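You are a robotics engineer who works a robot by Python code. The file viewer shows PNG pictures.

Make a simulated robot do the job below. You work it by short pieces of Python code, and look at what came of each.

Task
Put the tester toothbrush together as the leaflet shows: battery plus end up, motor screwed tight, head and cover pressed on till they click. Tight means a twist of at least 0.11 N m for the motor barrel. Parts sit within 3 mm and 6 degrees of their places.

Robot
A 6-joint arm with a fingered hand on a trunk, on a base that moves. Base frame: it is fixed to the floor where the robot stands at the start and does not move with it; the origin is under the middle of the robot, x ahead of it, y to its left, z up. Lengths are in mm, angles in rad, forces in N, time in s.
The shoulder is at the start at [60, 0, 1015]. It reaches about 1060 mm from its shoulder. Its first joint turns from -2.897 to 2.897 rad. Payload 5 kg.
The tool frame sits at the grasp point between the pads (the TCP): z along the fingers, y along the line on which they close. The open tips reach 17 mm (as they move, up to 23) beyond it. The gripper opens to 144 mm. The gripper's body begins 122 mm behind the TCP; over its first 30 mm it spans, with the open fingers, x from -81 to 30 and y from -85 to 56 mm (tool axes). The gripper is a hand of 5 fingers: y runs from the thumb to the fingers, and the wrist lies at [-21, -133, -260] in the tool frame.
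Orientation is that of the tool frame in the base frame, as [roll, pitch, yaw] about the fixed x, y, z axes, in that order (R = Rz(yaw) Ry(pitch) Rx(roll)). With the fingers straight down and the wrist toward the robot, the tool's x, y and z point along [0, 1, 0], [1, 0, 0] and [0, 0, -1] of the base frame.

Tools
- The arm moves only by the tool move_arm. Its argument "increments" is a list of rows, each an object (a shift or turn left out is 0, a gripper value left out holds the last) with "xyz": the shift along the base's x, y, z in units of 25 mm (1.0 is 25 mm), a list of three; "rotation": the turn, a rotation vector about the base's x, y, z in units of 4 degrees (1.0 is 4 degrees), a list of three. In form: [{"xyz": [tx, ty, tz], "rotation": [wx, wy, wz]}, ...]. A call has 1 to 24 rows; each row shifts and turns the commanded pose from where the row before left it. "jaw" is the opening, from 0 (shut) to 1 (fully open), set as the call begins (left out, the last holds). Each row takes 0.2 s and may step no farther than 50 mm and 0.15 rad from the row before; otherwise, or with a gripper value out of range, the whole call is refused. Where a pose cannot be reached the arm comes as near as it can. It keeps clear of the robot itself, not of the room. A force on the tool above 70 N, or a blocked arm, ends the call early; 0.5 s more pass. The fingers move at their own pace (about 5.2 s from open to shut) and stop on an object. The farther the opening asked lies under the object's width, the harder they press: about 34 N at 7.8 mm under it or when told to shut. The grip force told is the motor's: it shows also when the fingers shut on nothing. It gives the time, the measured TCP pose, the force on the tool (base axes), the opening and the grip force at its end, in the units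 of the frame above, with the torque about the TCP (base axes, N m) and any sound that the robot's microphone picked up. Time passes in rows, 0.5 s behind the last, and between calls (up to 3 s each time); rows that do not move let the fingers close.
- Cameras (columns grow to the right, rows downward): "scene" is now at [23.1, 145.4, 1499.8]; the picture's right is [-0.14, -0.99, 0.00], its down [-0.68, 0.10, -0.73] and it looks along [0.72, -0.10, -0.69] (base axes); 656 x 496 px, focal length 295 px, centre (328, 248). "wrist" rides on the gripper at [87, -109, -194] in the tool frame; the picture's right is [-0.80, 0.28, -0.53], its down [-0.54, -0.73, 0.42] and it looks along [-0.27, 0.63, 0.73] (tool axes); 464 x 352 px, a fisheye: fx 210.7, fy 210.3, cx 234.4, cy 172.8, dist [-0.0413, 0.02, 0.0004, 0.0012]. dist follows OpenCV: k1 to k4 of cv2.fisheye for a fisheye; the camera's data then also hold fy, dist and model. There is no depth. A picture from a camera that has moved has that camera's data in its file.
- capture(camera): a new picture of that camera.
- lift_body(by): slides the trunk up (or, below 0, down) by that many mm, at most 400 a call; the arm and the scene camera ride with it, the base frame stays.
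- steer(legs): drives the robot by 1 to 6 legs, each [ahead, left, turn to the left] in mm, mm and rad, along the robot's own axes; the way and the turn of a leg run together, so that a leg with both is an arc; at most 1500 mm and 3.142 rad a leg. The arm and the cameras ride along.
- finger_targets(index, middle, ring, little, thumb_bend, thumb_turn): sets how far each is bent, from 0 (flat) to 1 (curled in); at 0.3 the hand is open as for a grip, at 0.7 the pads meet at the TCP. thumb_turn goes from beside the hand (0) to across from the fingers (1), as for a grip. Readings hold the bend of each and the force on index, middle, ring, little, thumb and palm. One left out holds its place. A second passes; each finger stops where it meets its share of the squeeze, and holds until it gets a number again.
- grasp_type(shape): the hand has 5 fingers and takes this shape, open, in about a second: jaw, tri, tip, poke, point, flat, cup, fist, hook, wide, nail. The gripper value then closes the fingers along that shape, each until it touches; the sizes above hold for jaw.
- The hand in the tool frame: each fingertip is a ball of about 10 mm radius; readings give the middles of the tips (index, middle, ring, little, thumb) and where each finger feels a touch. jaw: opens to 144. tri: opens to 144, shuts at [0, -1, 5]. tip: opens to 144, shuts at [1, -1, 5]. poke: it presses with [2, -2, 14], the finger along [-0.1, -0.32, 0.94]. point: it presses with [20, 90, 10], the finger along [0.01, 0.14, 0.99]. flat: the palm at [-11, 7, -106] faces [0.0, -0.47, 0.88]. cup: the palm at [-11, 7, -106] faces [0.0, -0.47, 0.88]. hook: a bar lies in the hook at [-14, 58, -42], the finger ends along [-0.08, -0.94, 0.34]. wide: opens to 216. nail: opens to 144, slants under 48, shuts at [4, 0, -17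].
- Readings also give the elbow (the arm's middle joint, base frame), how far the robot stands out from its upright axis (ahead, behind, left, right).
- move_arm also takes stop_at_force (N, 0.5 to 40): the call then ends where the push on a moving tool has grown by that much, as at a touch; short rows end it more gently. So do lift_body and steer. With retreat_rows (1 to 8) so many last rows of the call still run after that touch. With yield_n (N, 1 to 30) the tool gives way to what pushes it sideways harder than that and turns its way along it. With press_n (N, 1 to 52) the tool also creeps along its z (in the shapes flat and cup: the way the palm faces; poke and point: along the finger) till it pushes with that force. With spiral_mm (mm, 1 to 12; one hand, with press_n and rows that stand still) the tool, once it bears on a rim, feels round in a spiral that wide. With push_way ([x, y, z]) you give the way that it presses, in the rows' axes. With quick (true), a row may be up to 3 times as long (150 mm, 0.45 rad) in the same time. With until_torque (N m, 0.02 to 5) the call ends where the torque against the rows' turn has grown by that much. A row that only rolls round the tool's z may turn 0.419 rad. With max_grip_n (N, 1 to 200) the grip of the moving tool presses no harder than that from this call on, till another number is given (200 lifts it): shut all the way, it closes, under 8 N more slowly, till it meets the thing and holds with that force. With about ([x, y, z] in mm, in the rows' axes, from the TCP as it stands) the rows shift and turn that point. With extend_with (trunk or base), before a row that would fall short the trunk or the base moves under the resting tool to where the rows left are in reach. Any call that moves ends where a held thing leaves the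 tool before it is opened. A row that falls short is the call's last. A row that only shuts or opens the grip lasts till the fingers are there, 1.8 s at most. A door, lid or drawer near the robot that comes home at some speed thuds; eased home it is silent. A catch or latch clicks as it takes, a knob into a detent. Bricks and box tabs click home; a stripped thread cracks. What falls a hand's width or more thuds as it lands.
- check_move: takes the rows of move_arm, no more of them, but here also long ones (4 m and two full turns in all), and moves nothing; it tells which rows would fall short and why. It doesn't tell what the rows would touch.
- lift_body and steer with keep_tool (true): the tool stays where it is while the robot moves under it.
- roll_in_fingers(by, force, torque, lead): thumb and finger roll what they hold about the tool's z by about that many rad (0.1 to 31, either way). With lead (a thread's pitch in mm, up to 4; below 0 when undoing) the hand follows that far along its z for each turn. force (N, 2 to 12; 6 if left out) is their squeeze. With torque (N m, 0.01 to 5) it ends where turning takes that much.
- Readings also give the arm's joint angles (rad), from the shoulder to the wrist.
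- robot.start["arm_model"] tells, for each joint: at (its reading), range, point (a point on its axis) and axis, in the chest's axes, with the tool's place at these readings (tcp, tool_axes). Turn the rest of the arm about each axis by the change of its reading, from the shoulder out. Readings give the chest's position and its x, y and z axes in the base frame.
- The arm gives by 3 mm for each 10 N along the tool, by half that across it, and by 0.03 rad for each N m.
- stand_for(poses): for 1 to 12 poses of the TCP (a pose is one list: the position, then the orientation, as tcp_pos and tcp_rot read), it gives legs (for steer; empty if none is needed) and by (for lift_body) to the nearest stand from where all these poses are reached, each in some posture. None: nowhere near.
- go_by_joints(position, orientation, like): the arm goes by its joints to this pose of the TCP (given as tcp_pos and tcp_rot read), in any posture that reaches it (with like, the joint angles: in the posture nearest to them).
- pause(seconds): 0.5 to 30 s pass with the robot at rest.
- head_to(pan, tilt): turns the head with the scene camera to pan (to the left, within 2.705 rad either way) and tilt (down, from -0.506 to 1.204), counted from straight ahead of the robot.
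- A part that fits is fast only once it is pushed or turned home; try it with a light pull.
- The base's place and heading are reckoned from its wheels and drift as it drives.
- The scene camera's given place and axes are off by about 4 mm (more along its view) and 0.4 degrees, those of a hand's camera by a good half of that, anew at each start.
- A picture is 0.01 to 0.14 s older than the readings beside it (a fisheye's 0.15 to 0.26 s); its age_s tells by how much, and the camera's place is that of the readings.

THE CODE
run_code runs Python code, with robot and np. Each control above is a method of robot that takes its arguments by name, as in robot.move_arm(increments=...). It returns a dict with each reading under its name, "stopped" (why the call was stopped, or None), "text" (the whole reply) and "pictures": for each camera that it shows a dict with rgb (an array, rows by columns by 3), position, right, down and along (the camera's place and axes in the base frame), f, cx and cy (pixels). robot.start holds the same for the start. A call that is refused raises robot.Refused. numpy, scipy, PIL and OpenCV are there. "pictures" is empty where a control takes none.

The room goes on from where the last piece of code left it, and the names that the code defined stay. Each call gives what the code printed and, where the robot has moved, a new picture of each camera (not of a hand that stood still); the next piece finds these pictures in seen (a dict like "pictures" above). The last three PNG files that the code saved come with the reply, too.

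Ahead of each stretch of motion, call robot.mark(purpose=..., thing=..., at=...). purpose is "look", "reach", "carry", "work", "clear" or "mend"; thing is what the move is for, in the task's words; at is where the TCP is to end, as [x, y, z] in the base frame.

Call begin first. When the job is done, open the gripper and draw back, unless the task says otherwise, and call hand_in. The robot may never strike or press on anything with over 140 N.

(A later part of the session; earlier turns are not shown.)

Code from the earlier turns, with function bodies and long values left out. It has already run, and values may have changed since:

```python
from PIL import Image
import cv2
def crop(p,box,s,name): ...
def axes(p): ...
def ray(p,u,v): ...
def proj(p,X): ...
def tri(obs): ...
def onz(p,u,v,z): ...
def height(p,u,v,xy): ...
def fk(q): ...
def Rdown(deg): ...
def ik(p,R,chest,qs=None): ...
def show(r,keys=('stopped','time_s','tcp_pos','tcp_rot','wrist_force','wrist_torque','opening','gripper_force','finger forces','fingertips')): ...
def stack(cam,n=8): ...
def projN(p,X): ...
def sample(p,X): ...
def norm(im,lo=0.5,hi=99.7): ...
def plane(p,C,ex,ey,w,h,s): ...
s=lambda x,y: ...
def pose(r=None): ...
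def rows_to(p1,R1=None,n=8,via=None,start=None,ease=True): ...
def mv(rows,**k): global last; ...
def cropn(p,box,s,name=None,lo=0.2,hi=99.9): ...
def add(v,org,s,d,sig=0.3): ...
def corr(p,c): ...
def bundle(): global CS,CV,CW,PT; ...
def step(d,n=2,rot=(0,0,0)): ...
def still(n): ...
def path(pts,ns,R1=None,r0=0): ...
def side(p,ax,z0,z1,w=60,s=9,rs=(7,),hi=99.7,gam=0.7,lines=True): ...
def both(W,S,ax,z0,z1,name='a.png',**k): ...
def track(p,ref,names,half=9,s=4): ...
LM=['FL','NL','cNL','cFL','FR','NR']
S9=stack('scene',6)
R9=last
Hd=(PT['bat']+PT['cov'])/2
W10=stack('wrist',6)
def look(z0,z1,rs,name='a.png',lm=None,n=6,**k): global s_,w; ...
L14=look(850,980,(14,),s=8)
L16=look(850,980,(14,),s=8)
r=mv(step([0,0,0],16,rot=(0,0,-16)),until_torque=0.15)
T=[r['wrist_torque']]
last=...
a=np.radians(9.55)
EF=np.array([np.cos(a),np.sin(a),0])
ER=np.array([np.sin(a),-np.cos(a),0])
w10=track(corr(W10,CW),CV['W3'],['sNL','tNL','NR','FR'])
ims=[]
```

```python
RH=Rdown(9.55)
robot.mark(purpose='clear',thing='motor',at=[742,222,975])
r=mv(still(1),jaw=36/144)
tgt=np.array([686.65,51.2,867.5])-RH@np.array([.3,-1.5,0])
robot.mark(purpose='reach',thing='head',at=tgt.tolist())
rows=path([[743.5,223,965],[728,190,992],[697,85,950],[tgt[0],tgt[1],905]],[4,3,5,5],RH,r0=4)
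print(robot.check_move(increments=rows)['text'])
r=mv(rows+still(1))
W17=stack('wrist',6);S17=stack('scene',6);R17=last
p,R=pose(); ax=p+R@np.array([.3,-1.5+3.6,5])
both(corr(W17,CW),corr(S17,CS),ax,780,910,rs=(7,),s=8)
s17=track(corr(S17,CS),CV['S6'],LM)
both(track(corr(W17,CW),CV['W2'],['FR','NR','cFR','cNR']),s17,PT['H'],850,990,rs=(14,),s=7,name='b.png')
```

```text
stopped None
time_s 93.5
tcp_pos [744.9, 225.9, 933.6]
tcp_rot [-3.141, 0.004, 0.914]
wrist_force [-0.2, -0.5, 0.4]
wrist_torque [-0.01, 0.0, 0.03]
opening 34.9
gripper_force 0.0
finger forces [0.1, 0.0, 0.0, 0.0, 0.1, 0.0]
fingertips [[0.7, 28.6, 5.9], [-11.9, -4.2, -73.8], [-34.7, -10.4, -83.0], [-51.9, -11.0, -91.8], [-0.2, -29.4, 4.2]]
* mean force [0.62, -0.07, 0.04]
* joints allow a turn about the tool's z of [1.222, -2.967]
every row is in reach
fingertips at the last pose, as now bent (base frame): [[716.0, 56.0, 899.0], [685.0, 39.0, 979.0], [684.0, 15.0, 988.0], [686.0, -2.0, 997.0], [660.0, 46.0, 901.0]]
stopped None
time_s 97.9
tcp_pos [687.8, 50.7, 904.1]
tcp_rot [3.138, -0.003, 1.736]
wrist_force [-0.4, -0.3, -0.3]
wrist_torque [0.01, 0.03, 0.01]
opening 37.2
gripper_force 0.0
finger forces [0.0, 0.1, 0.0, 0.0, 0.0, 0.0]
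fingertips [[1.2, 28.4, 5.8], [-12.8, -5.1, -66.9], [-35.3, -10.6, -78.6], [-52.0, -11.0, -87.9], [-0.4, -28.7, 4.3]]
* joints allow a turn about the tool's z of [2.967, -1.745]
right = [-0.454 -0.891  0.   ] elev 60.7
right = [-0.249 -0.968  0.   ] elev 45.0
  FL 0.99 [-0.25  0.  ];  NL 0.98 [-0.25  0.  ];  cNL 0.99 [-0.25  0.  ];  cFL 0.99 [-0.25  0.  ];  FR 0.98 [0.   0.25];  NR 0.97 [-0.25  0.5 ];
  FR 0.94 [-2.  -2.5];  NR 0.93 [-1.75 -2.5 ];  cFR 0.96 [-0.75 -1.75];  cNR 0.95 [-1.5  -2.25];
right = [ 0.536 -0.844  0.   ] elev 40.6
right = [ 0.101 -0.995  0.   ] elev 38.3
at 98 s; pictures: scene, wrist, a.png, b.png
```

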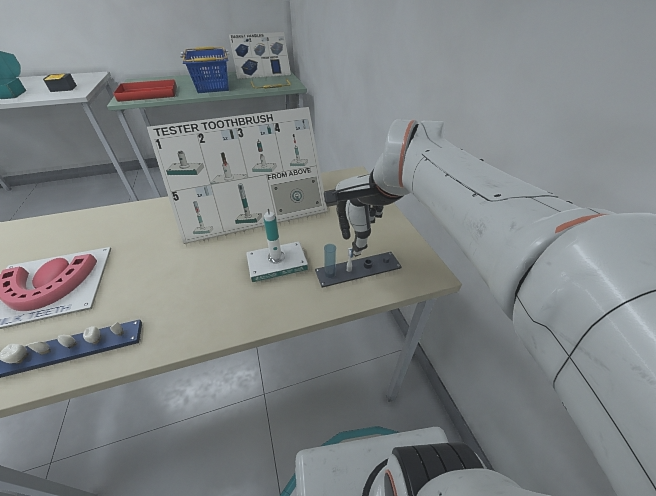

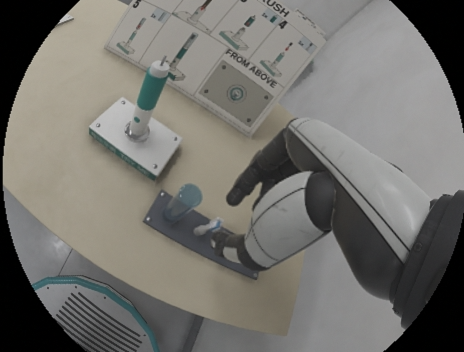

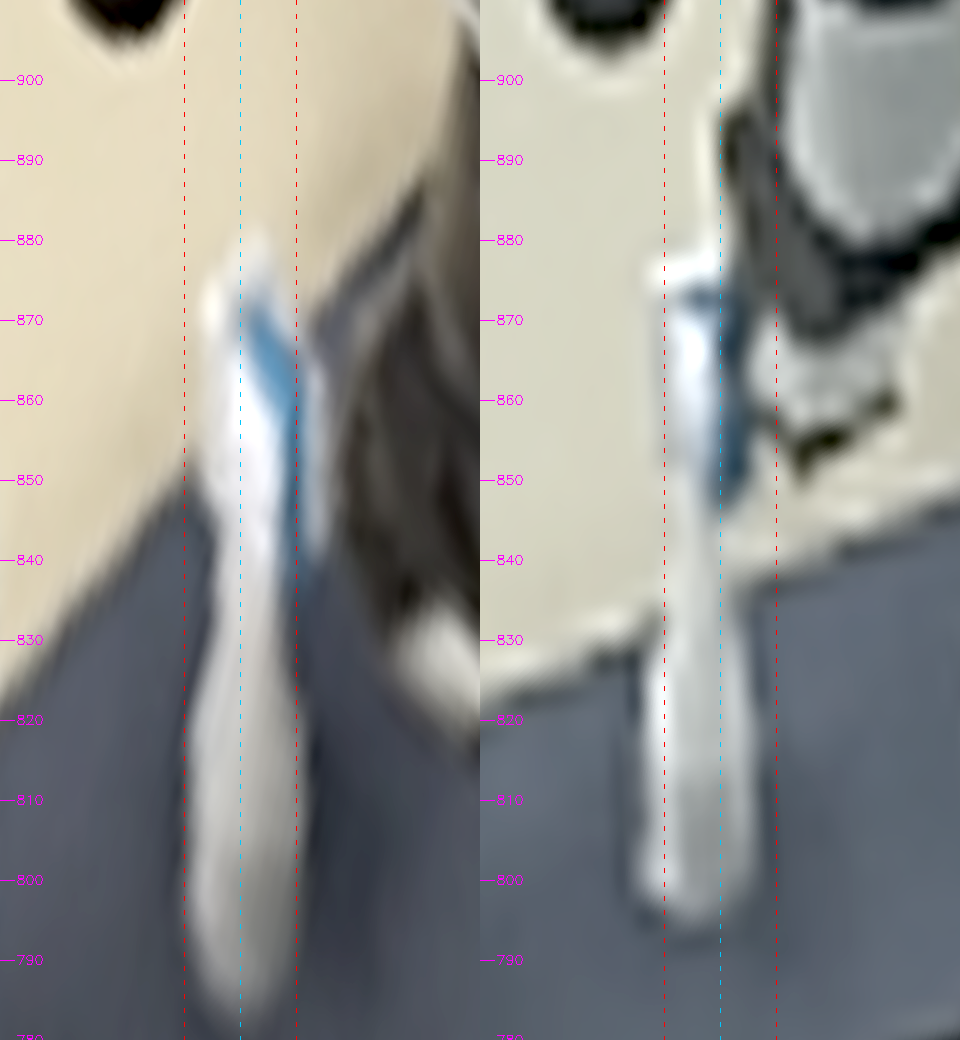

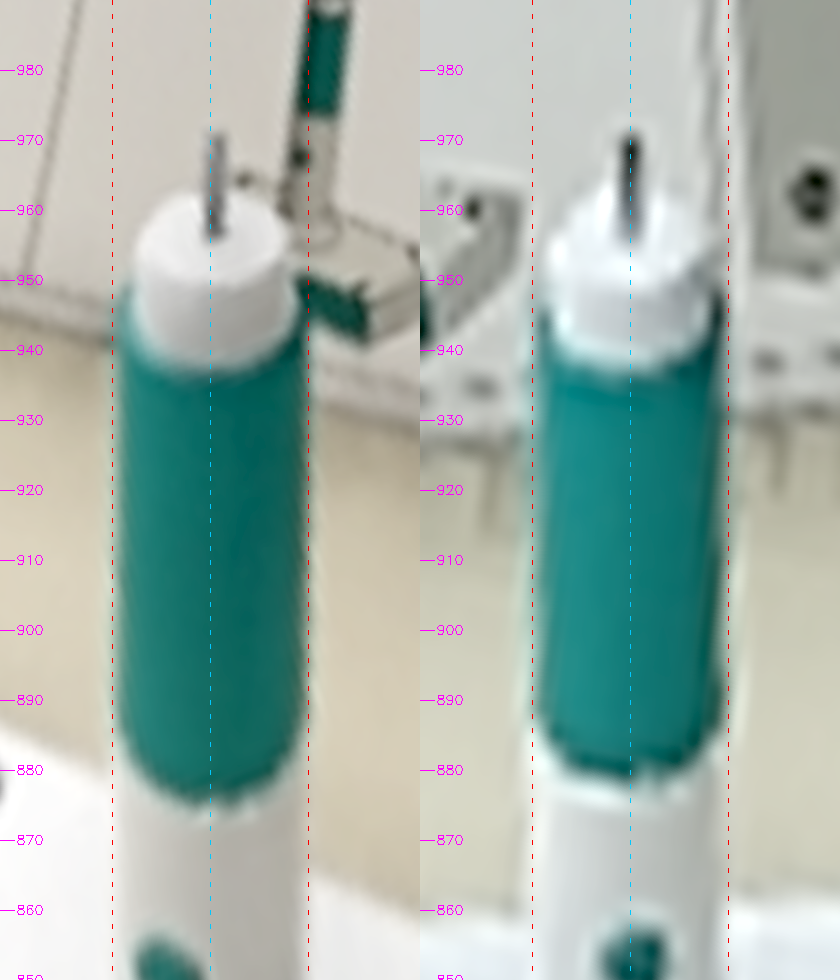

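```python
r=mv(rows_to([687.9,50.5,867.5],None,n=6)+still(2))
W18=stack('wrist',8);S18=stack('scene',6);R18=last
p,R=pose(); ax=p+R@np.array([.3,-1.5+3.6,5])
both(corr(W18,CW),corr(S18,CS),ax,780,910,rs=(7,),s=8)
cropn(W18,(180,180,270,270),12,'b.png');
```

```text
stopped None
time_s 100.0
tcp_pos [687.1, 50.9, 868.8]
tcp_rot [3.138, -0.003, 1.736]
wrist_force [0.6, -0.2, 0.0]
wrist_torque [0.01, 0.02, 0.02]
opening 41.9
gripper_force 0.0
finger forces [0.0, 0.1, 0.0, 0.1, 0.0, 0.1]
fingertips [[4.8, 26.4, 4.5], [-17.3, -4.9, -67.3], [-35.3, -10.6, -78.6], [-52.0, -11.0, -87.9], [-0.4, -28.7, 4.3]]
* mean force [-0.03, -0.15, 0.05]
* joints allow a turn about the tool's z of [0.0, -1.92]
right = [-0.461 -0.887  0.   ] elev 56.6
right = [-0.25  -0.968  0.   ] elev 45.0
at 100 s; pictures: scene, wrist, a.png, b.png
```

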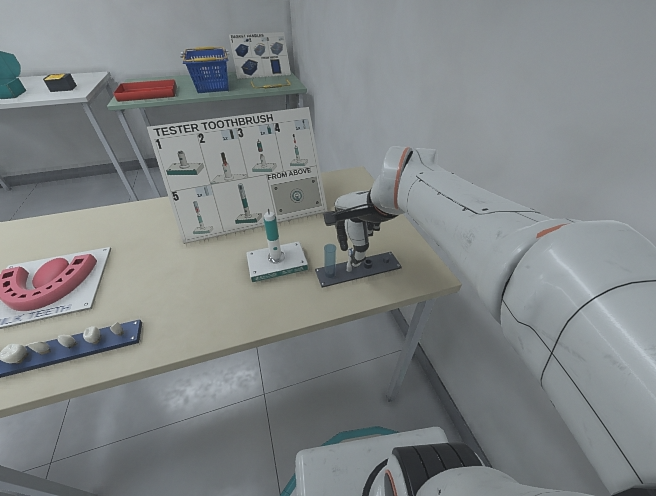

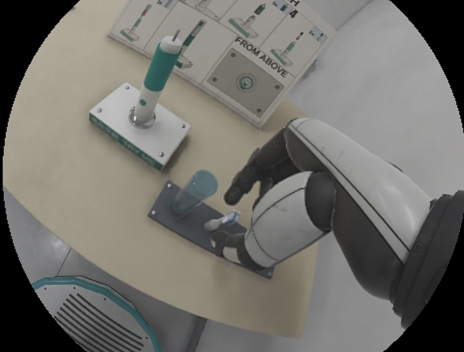

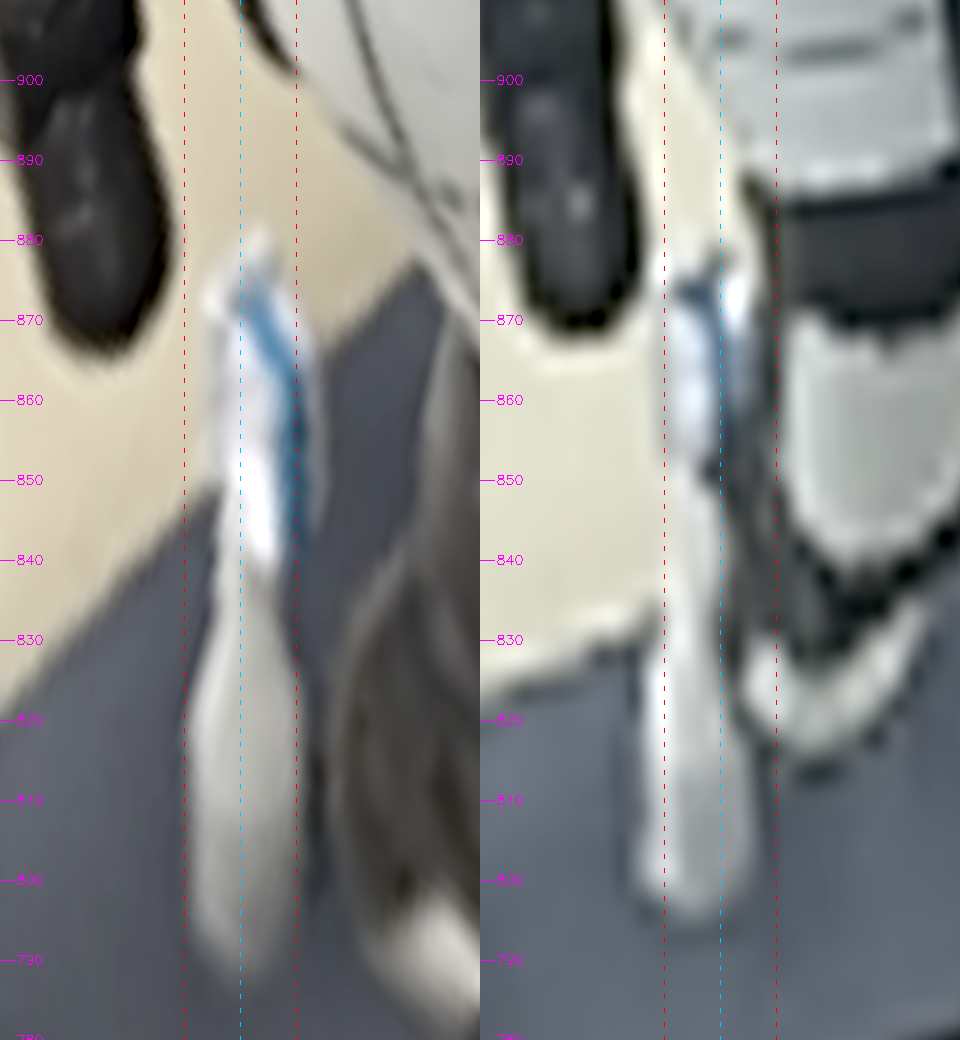

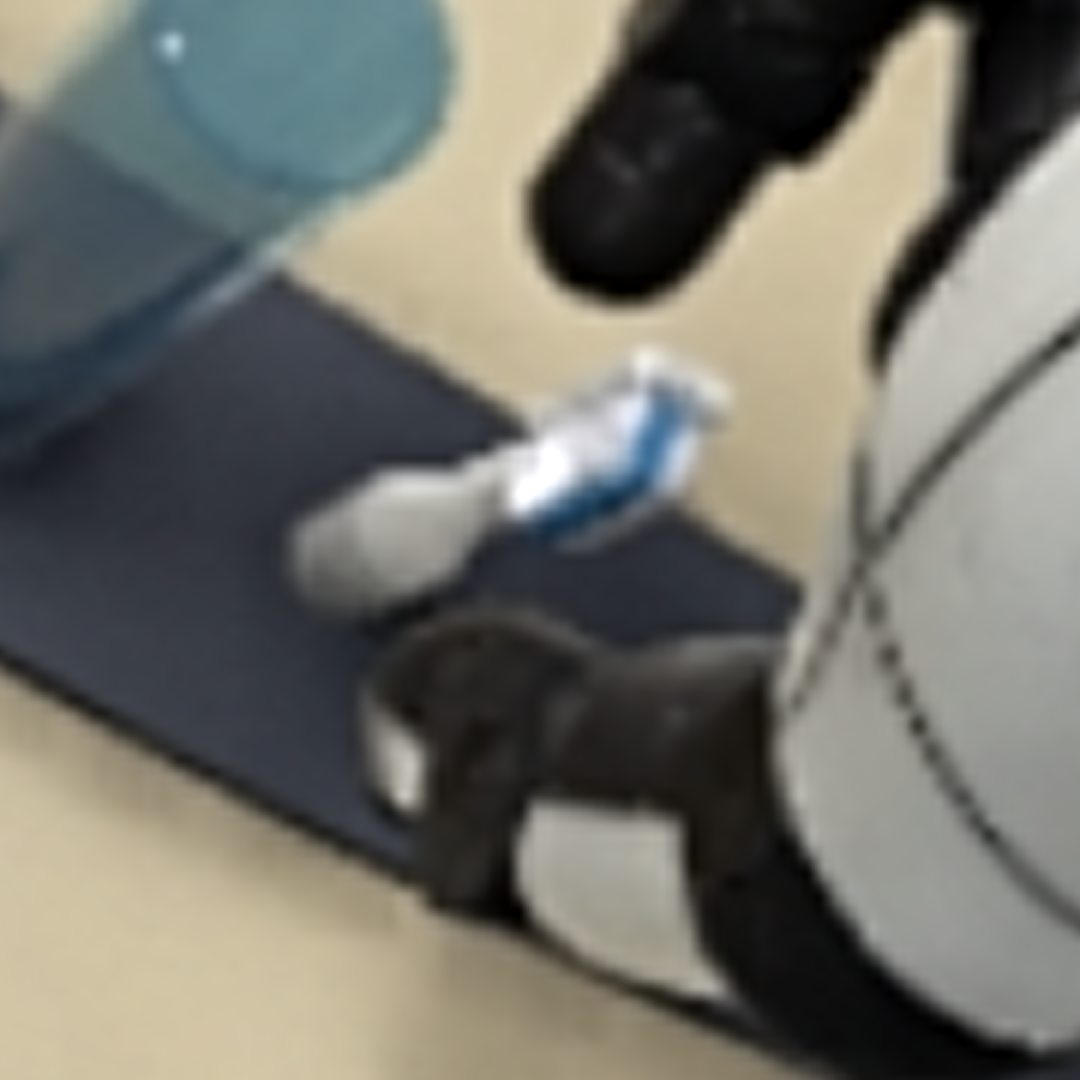

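```python
r=mv(still(5),jaw=0,max_grip_n=10)
W19=stack('wrist',8);S19=stack('scene',6);R19=last
both(corr(W19,CW),corr(S19,CS),ax,780,910,rs=(7,),s=8)
cropn(W19,(180,180,270,270),12,'b.png');
```

```text
stopped None
time_s 105.9
tcp_pos [684.3, 51.8, 867.8]
tcp_rot [3.14, -0.003, 1.736]
wrist_force [-9.0, -1.4, 2.2]
wrist_torque [-0.01, 0.04, -0.01]
opening 24.2
gripper_force 10.1
finger forces [0.1, 0.0, 0.0, 0.0, 9.2, 0.1]
fingertips [[0.9, 30.3, 4.3], [-18.6, -3.0, -83.0], [-35.6, -6.0, -92.9], [-52.5, -8.1, -100.6], [-0.7, -6.0, 3.5]]
* mean force [-3.32, -0.52, 0.75]
* touch [None, None, None, None, [-0.4, 3.1, 4.7]]
* joints allow a turn about the tool's z of [0.0, -1.92]
right = [-0.456 -0.89   0.   ] elev 56.4
right = [-0.249 -0.969  0.   ] elev 45.0
at 107 s; pictures: scene, wrist, a.png, b.png
```

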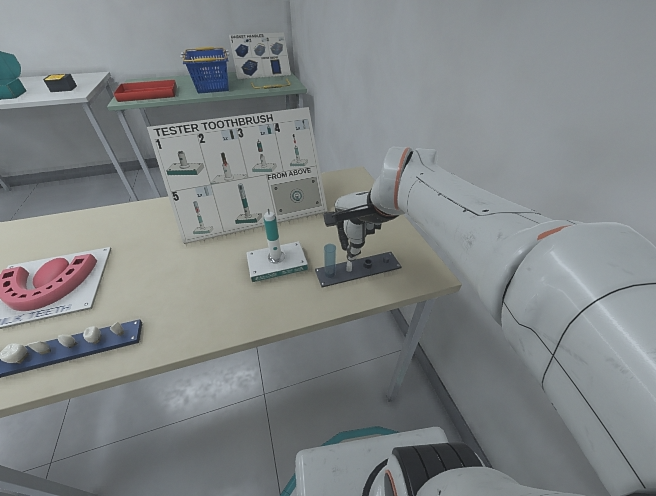

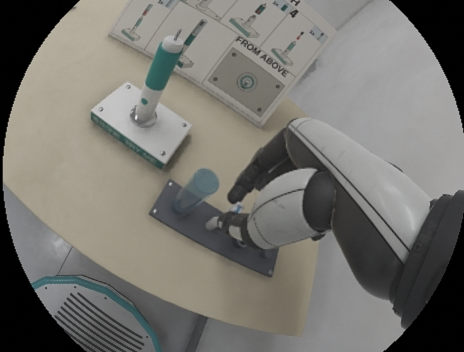

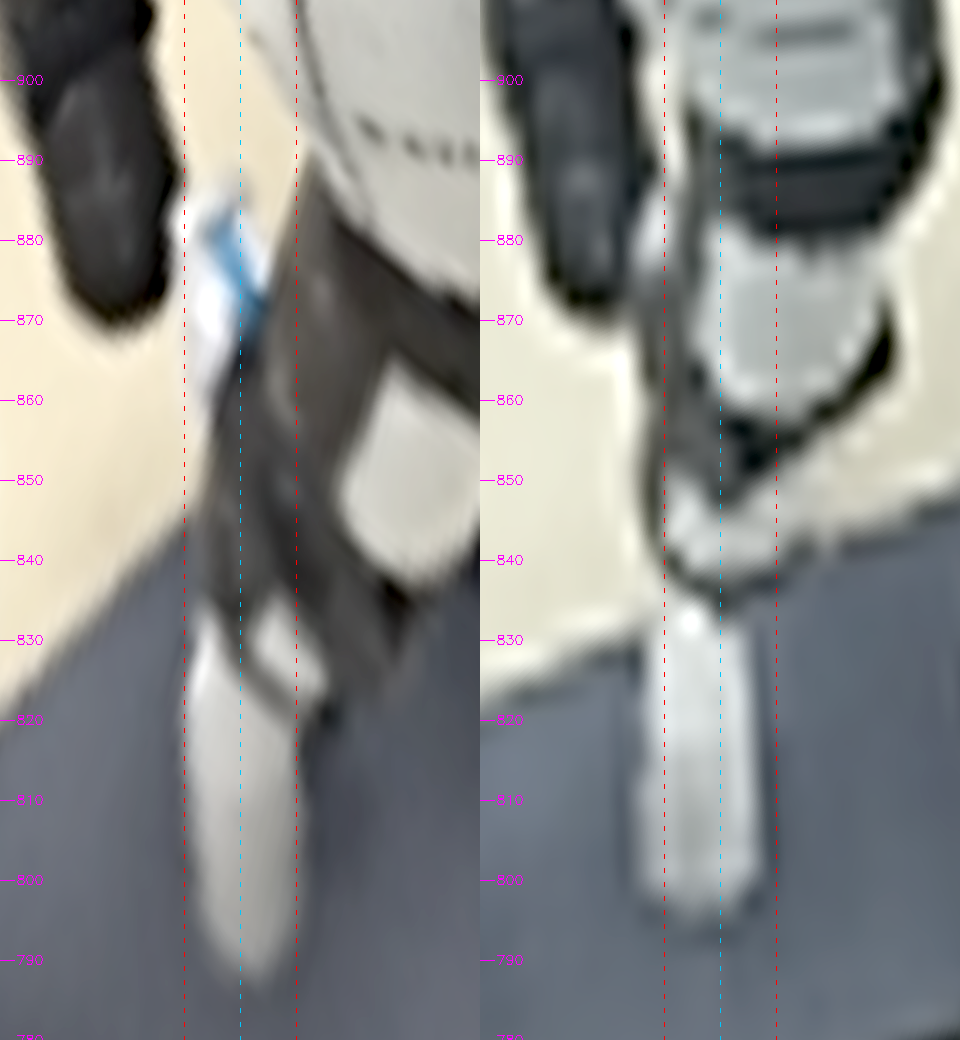

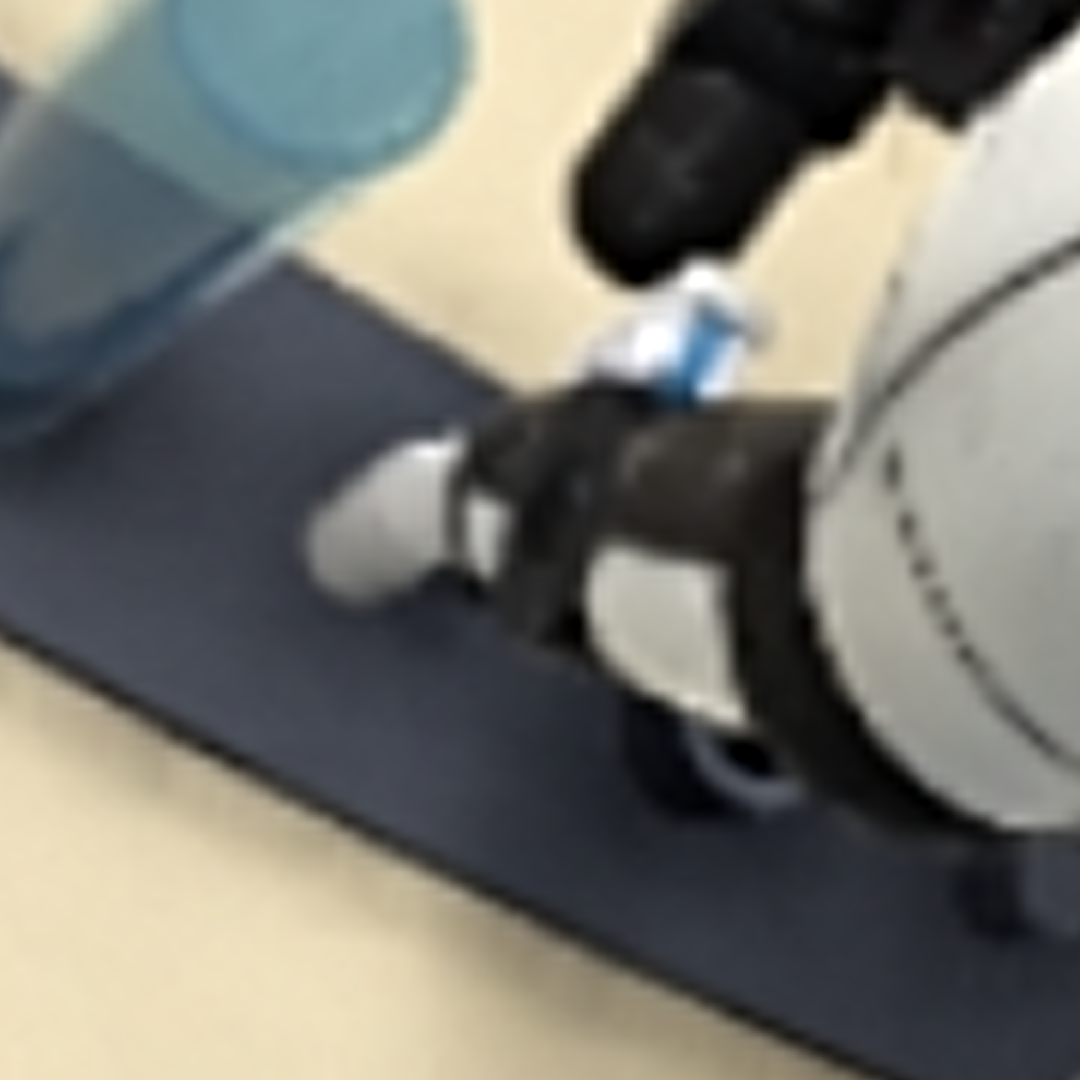

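```python
robot.mark(purpose='mend',thing='head',at=[687.5,50.8,868])
r=mv(still(2),jaw=28/144)
print(r['bend'])
W20=stack('wrist',6);S20=stack('scene',4);R20=last
both(corr(W20,CW),corr(S20,CS),ax,780,910,rs=(7,),s=8)
cropn(W20,(180,180,270,270),12,'b.png');
```

```text
stopped None
time_s 108.4
tcp_pos [684.6, 52.1, 867.4]
tcp_rot [-3.14, -0.005, 1.737]
wrist_force [-0.3, 0.5, -0.5]
wrist_torque [0.01, -0.02, -0.03]
opening 34.6
gripper_force 0.1
finger forces [0.0, 0.1, 0.0, 0.0, 0.0, 0.1]
fingertips [[1.5, 35.1, 7.4], [-20.4, -11.3, -73.7], [-37.3, -9.7, -80.3], [-52.6, -11.3, -88.0], [-0.6, -25.0, 4.5]]
* mean force [-2.84, -0.52, 0.95]
* joints allow a turn about the tool's z of [4.014, -1.92]
[0.55, 0.96, 0.95, 0.96, 0.62, 1.0]
right = [-0.459 -0.888  0.   ] elev 56.4
right = [-0.249 -0.968  0.   ] elev 45.0
at 109 s; pictures: scene, wrist, a.png, b.png
```

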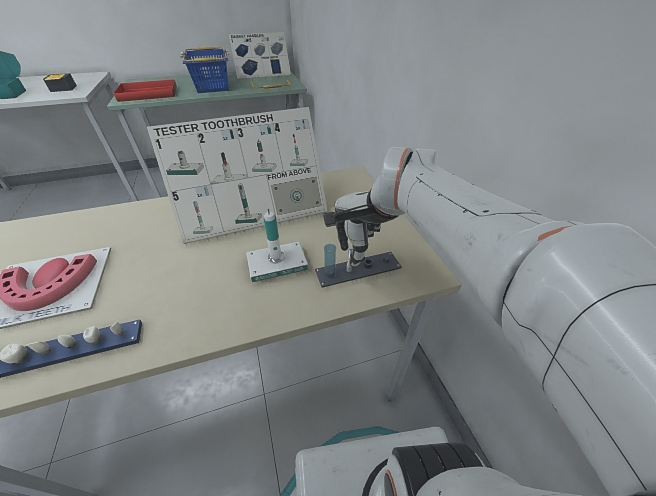

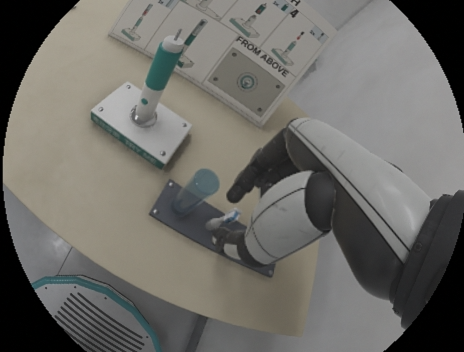

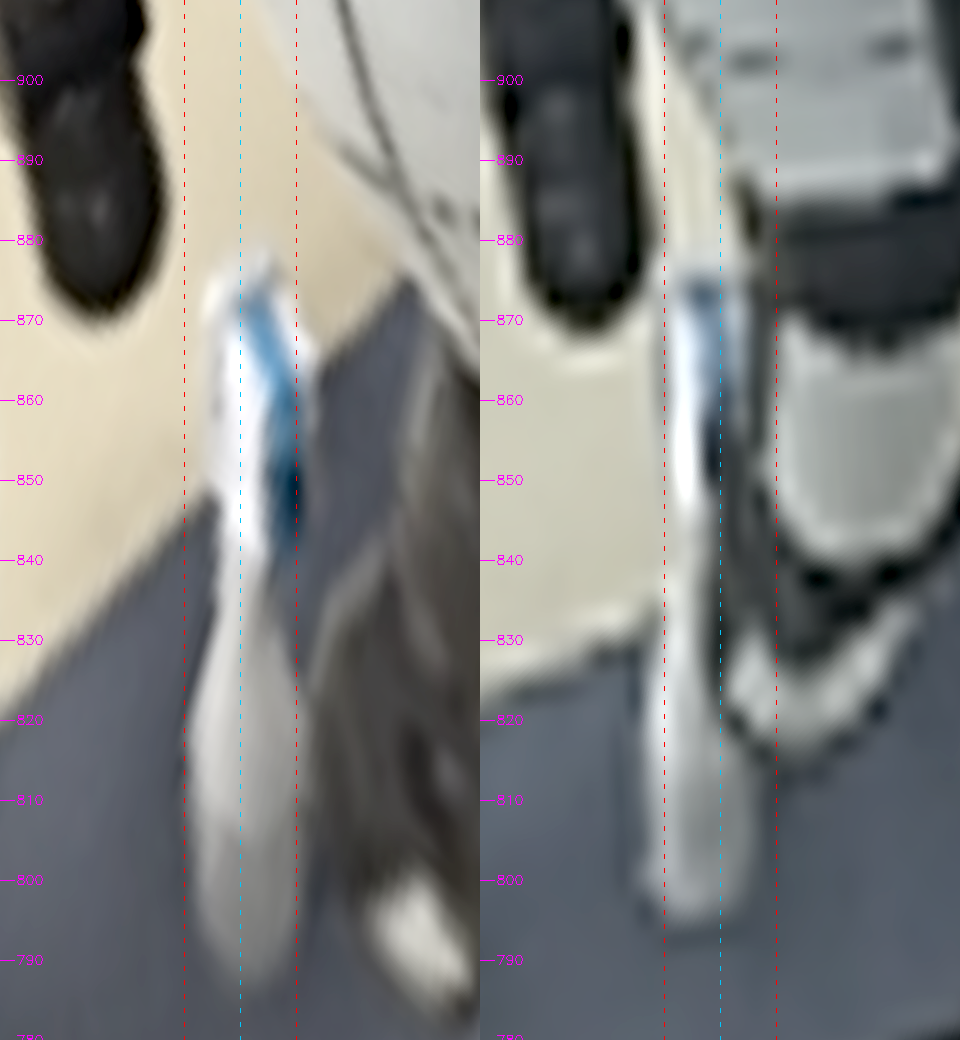

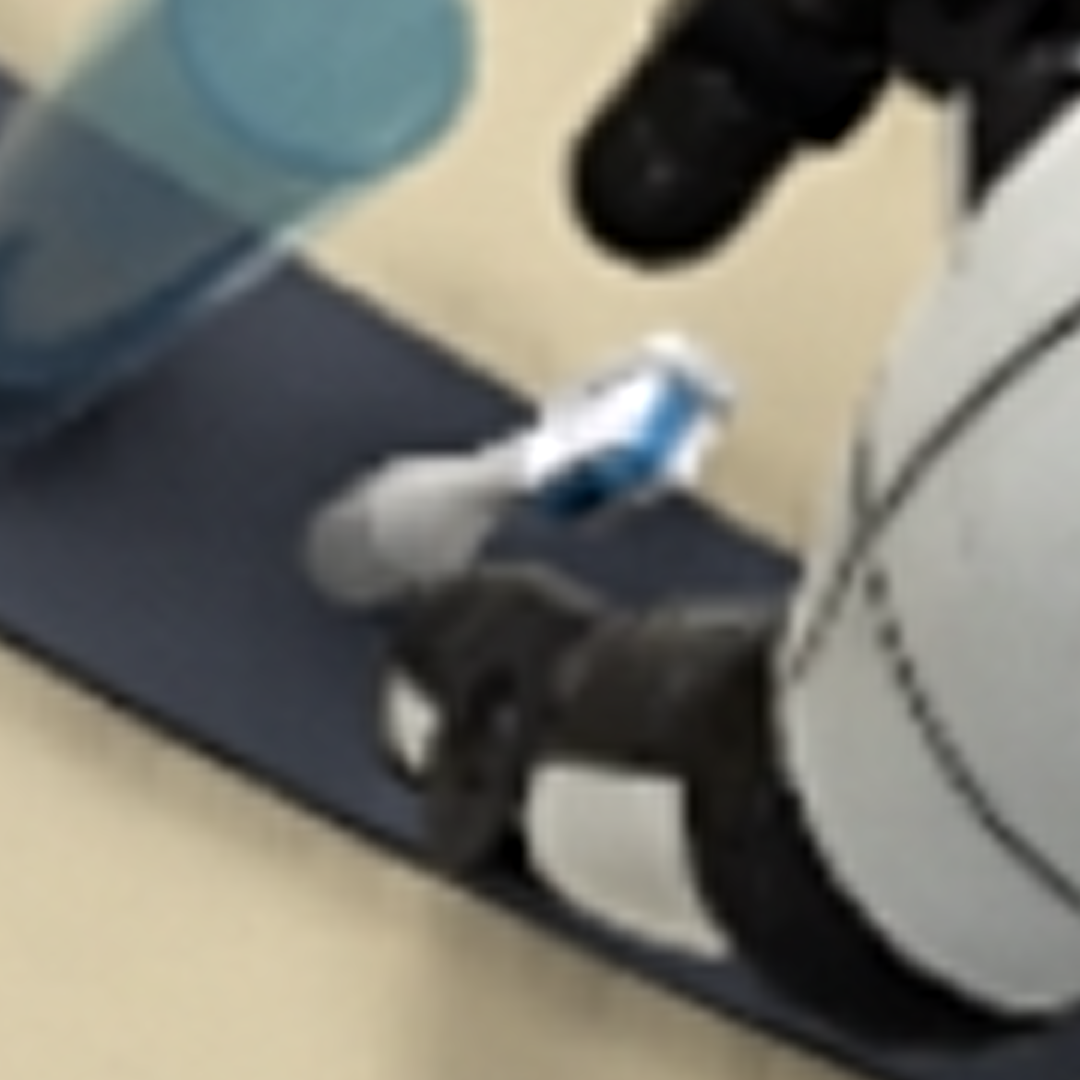

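```python
r=mv(step([2.2,-0.7,0.5],4)+still(3),jaw=64/144)
print(r['bend'])
W20=stack('wrist',6);S20=stack('scene',4);R20=last
p,R=pose(); ax=p+R@np.array([.3,-1.5+3.6,5])
both(corr(W20,CW),corr(S20,CS),ax,780,910,rs=(7,),s=8)
cropn(W20,(180,180,270,270),12,'b.png');
```

```text
stopped None
time_s 113.2
tcp_pos [690.3, 51.3, 868.2]
tcp_rot [-3.14, -0.005, 1.737]
wrist_force [-0.5, 0.2, 0.7]
wrist_torque [0.0, -0.02, -0.03]
opening 67.3
gripper_force 0.1
finger forces [0.1, 0.0, 0.0, 0.1, 0.1, 0.1]
fingertips [[3.8, 43.7, 6.6], [-20.2, -7.1, -69.0], [-36.5, -10.4, -78.9], [-52.6, -11.3, -88.0], [-0.2, -43.4, 4.4]]
* mean force [0.22, -0.11, 0.28]
* joints allow a turn about the tool's z of [0.0, -1.92]
[0.51, 0.94, 0.95, 0.96, 0.52, 1.0]
right = [-0.454 -0.891  0.   ] elev 56.6
right = [-0.247 -0.969  0.   ] elev 44.9
at 113 s; pictures: scene, wrist, a.png, b.png
```

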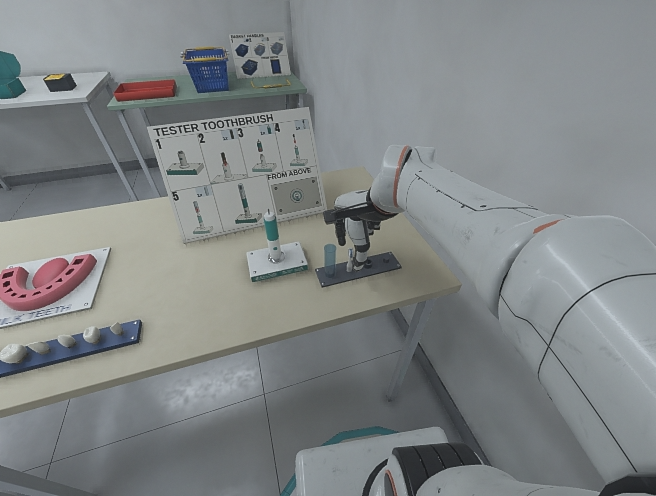

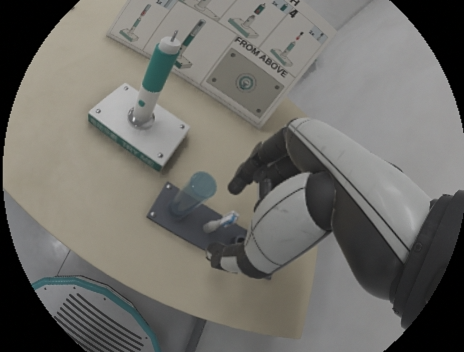

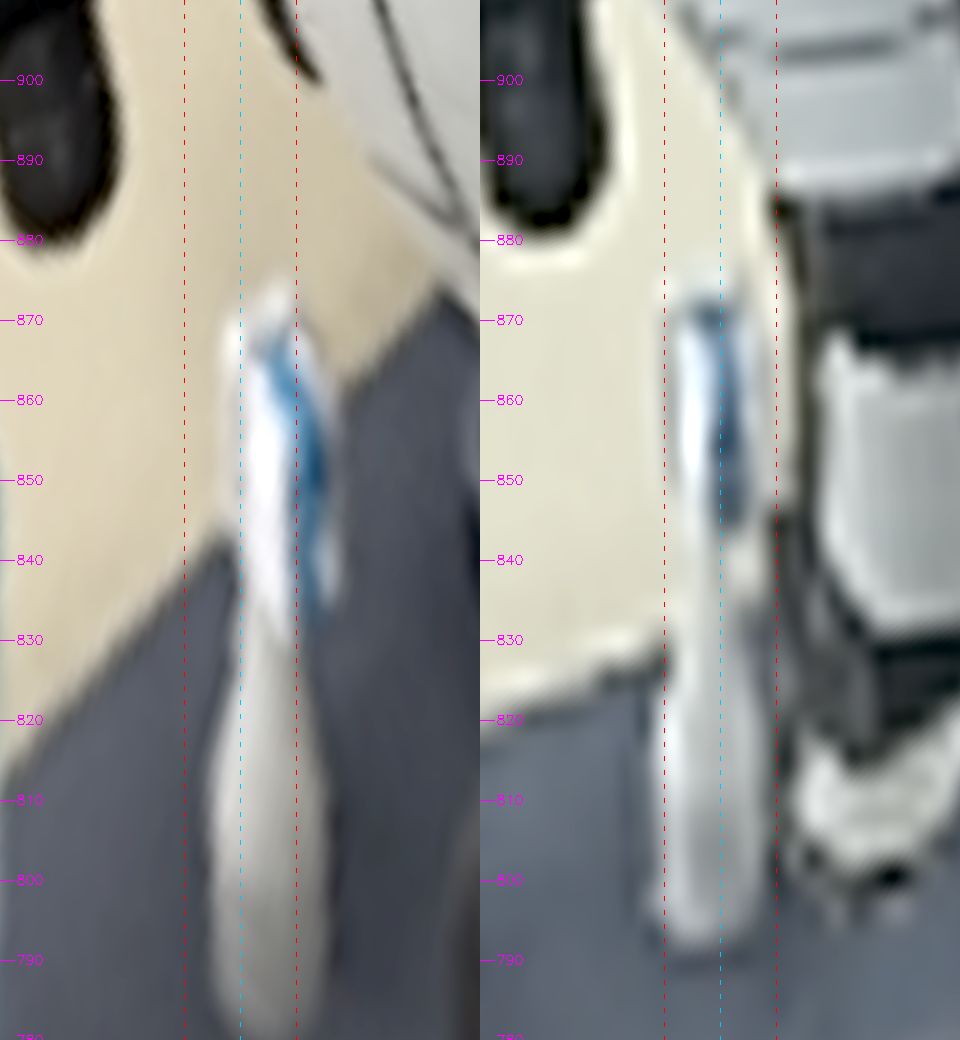

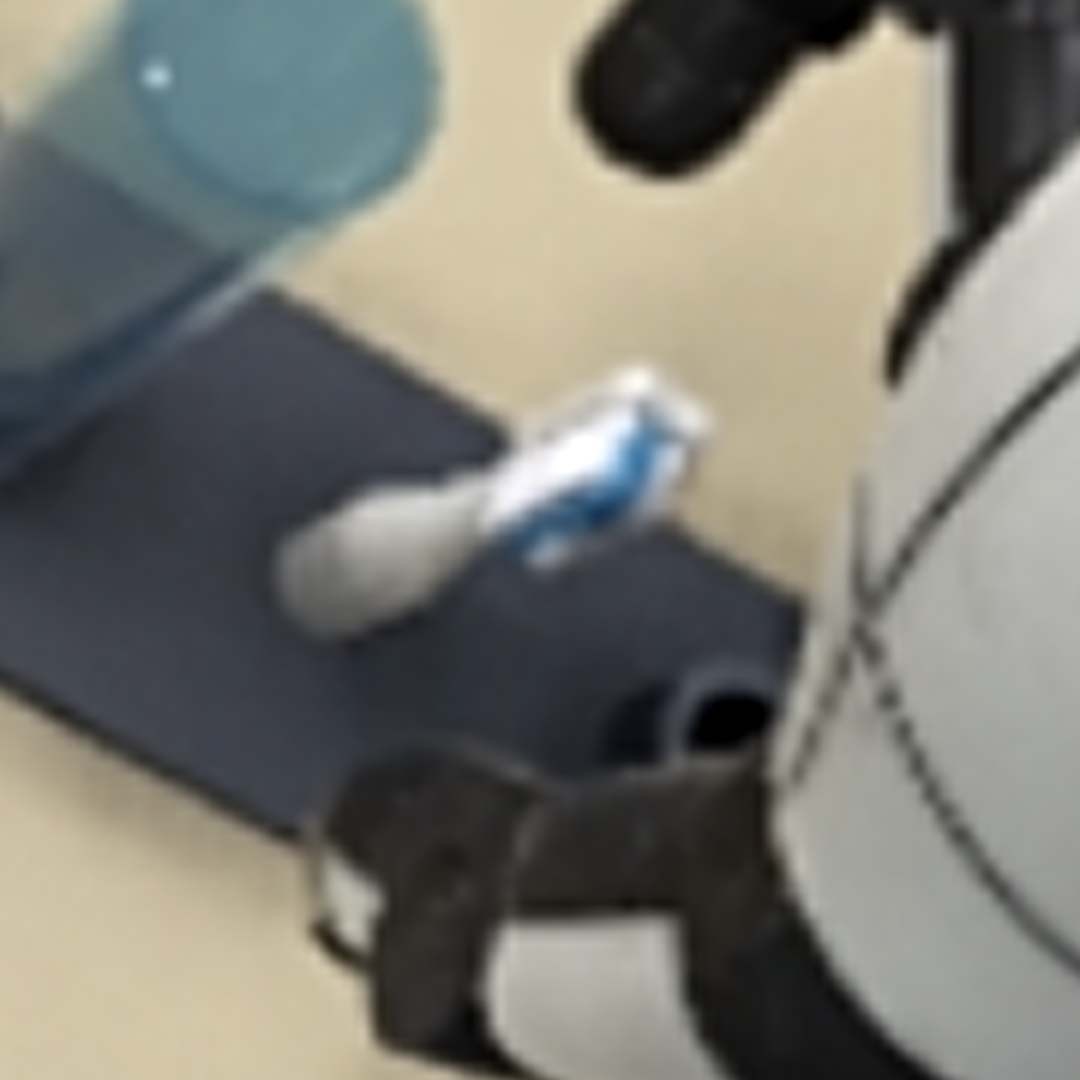

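```python
last=r=robot.grasp_type(shape='tip'); show(r); print(r['bend'])
```

```text
stopped None
time_s 114.1
tcp_pos [690.3, 51.3, 868.2]
tcp_rot [-3.14, -0.005, 1.737]
wrist_force [-0.3, -0.2, 0.3]
wrist_torque [-0.04, 0.01, 0.01]
opening 131.9
gripper_force 0.0
finger forces [0.0, 0.0, 0.0, 0.1, 0.1, 0.0]
fingertips [[0.8, 76.2, 5.7], [-20.0, -5.0, -68.1], [-37.0, -10.3, -78.9], [-52.6, -11.3, -88.0], [-0.1, -78.2, 4.4]]
[0.33, 0.94, 0.95, 0.96, 0.33, 0.98]
at 114 s; pictures: scene, wrist
```

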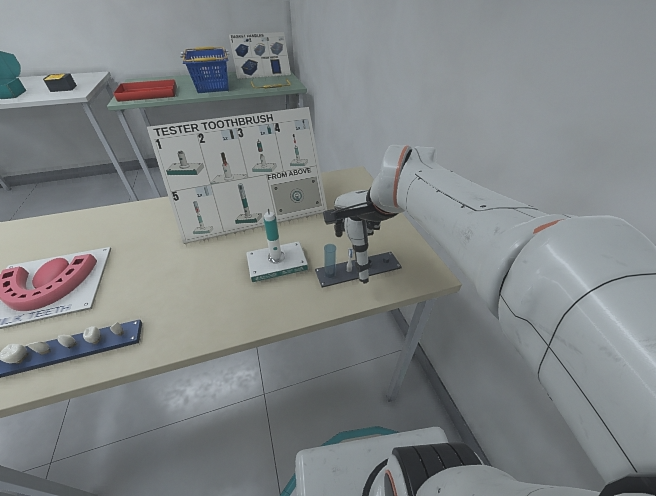

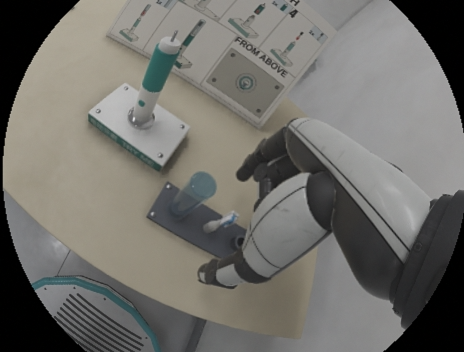

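```python
robot.mark(purpose='reach',thing='head',at=[687.3,50.8,868])
r=mv(step([-3.0,0.0,0],4)+still(14),jaw=27/144)
print(r['bend'])
W20=stack('wrist',6);S20=stack('scene',4);R20=last
p,R=pose(); ax=p+R@np.array([.3,-1.5+3.6,5])
both(corr(W20,CW),corr(S20,CS),ax,780,910,rs=(7,),s=8)
cropn(W20,(180,180,270,270),12,'b.png');
```

```text
stopped stopped in row 3: the held thing left the tool; the commanded pose is now the measured one
time_s 119.1
tcp_pos [688.6, 51.3, 870.1]
tcp_rot [-3.14, -0.005, 1.737]
wrist_force [-0.1, -0.1, 0.0]
wrist_torque [0.0, 0.02, -0.01]
opening 32.2
gripper_force 9.9
finger forces [0.3, 0.0, 0.0, 0.0, 0.2, 0.0]
fingertips [[2.9, 19.8, 3.1], [-15.3, -2.7, -84.3], [-36.4, -6.6, -93.8], [-52.8, -8.1, -100.3], [1.4, -12.6, 0.7]]
* touch [[3.4, 11.2, 1.6], None, None, None, [-0.8, -2.3, 1.9]]
* joints allow a turn about the tool's z of [4.014, -1.92]
* stopped in row 3 the held thing left the tool; the commanded pose is now the measured one
[0.66, 1.0, 1.0, 1.0, 0.64, 1.0]
right = [-0.456 -0.89   0.   ] elev 56.8
right = [-0.248 -0.969  0.   ] elev 45.0
at 119 s; pictures: scene, wrist, a.png, b.png
```

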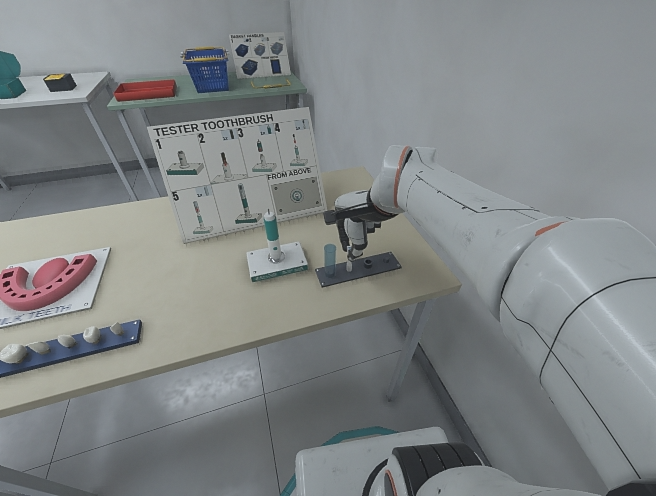

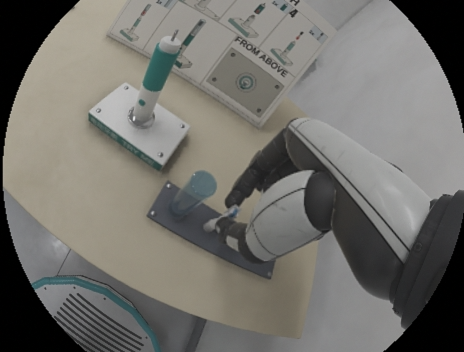

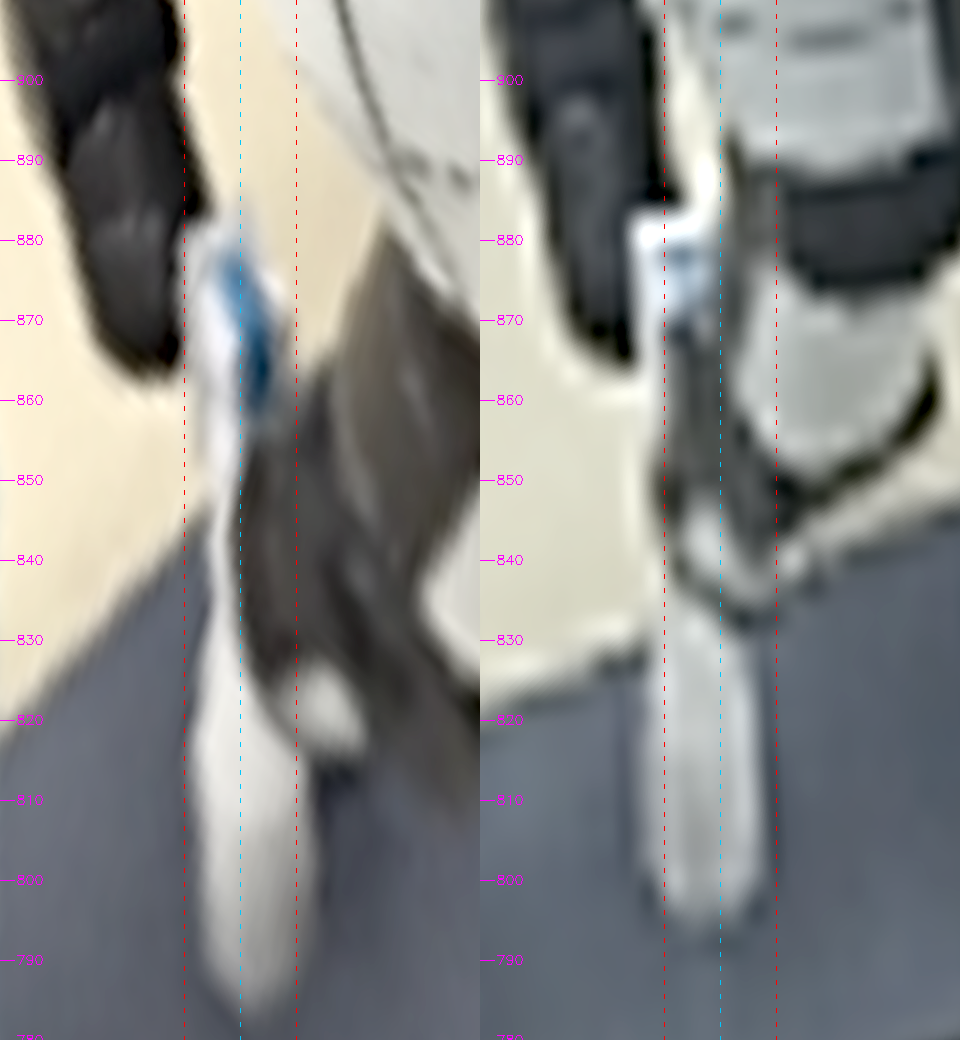

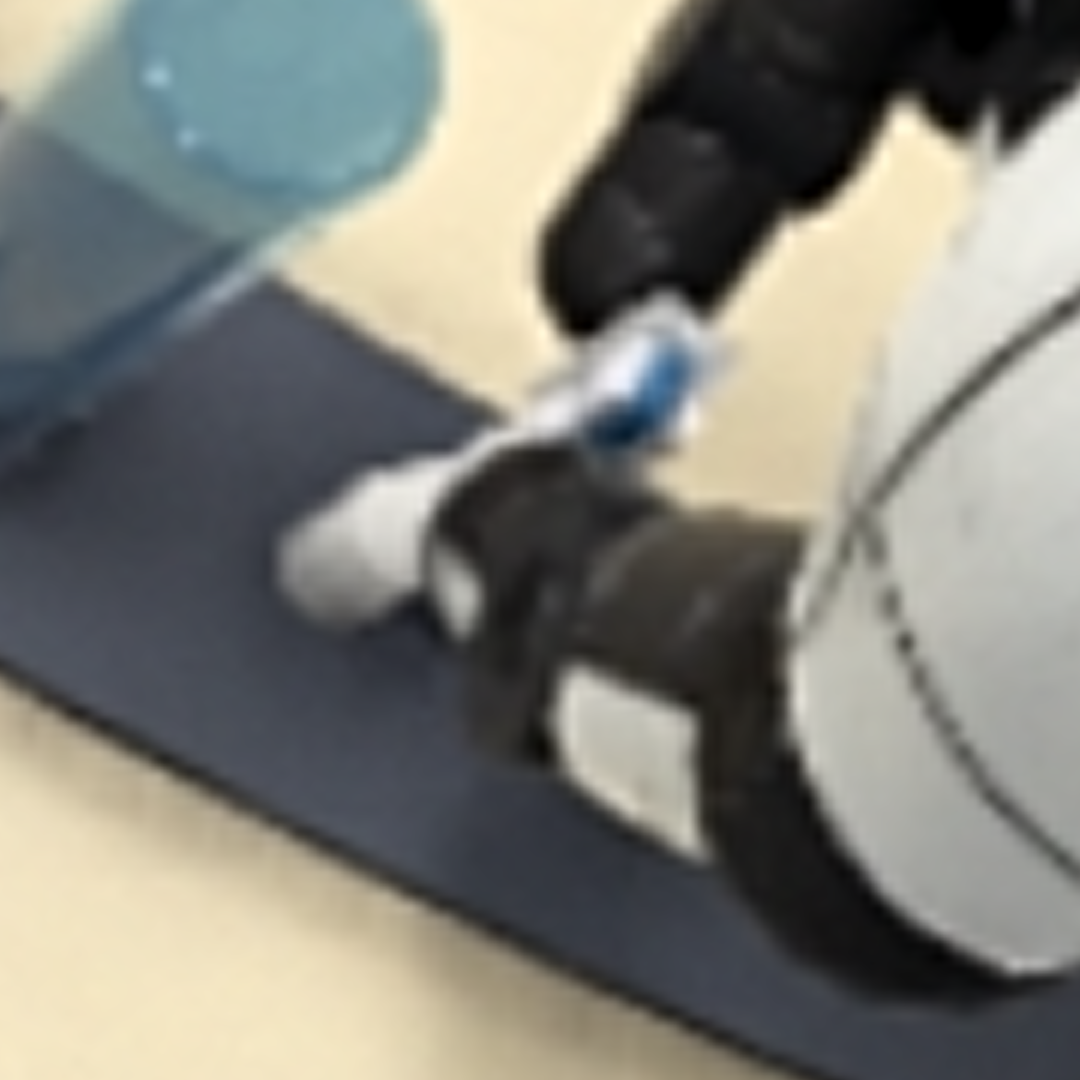

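```python
r=mv(step([-1.2,-0.3,-1.5],3)+still(4),jaw=0,max_grip_n=10)
print(r['bend'])
W21=stack('wrist',6);S21=stack('scene',4);R21=last
p,R=pose(); ax=p+R@np.array([.3,-1.5+3.6,5])
both(corr(W21,CW),corr(S21,CS),ax,780,910,rs=(7,),s=8)
cropn(W21,(180,180,270,270),12,'b.png');
```

```text
stopped None
time_s 120.7
tcp_pos [687.8, 50.5, 868.4]
tcp_rot [3.141, -0.005, 1.737]
wrist_force [-0.7, -0.1, 3.5]
wrist_torque [0.02, -0.01, -0.03]
opening 20.0
gripper_force 10.3
finger forces [5.4, 0.1, 0.0, 0.1, 6.3, 0.0]
fingertips [[0.9, 18.9, 3.8], [-12.1, -3.3, -84.0], [-35.5, -6.1, -93.6], [-52.8, -8.1, -100.3], [1.1, -9.7, 2.3]]
* mean force [-0.64, -0.06, 2.92]
* touch [[1.3, 11.7, 3.7], None, None, None, [0.2, -0.9, 2.9]]
* joints allow a turn about the tool's z of [0.0, -1.92]
[0.65, 1.0, 1.0, 1.0, 0.67, 1.0]
right = [-0.465 -0.885  0.   ] elev 56.8
right = [-0.25  -0.968  0.   ] elev 45.0
at 121 s; pictures: scene, wrist, a.png, b.png
```

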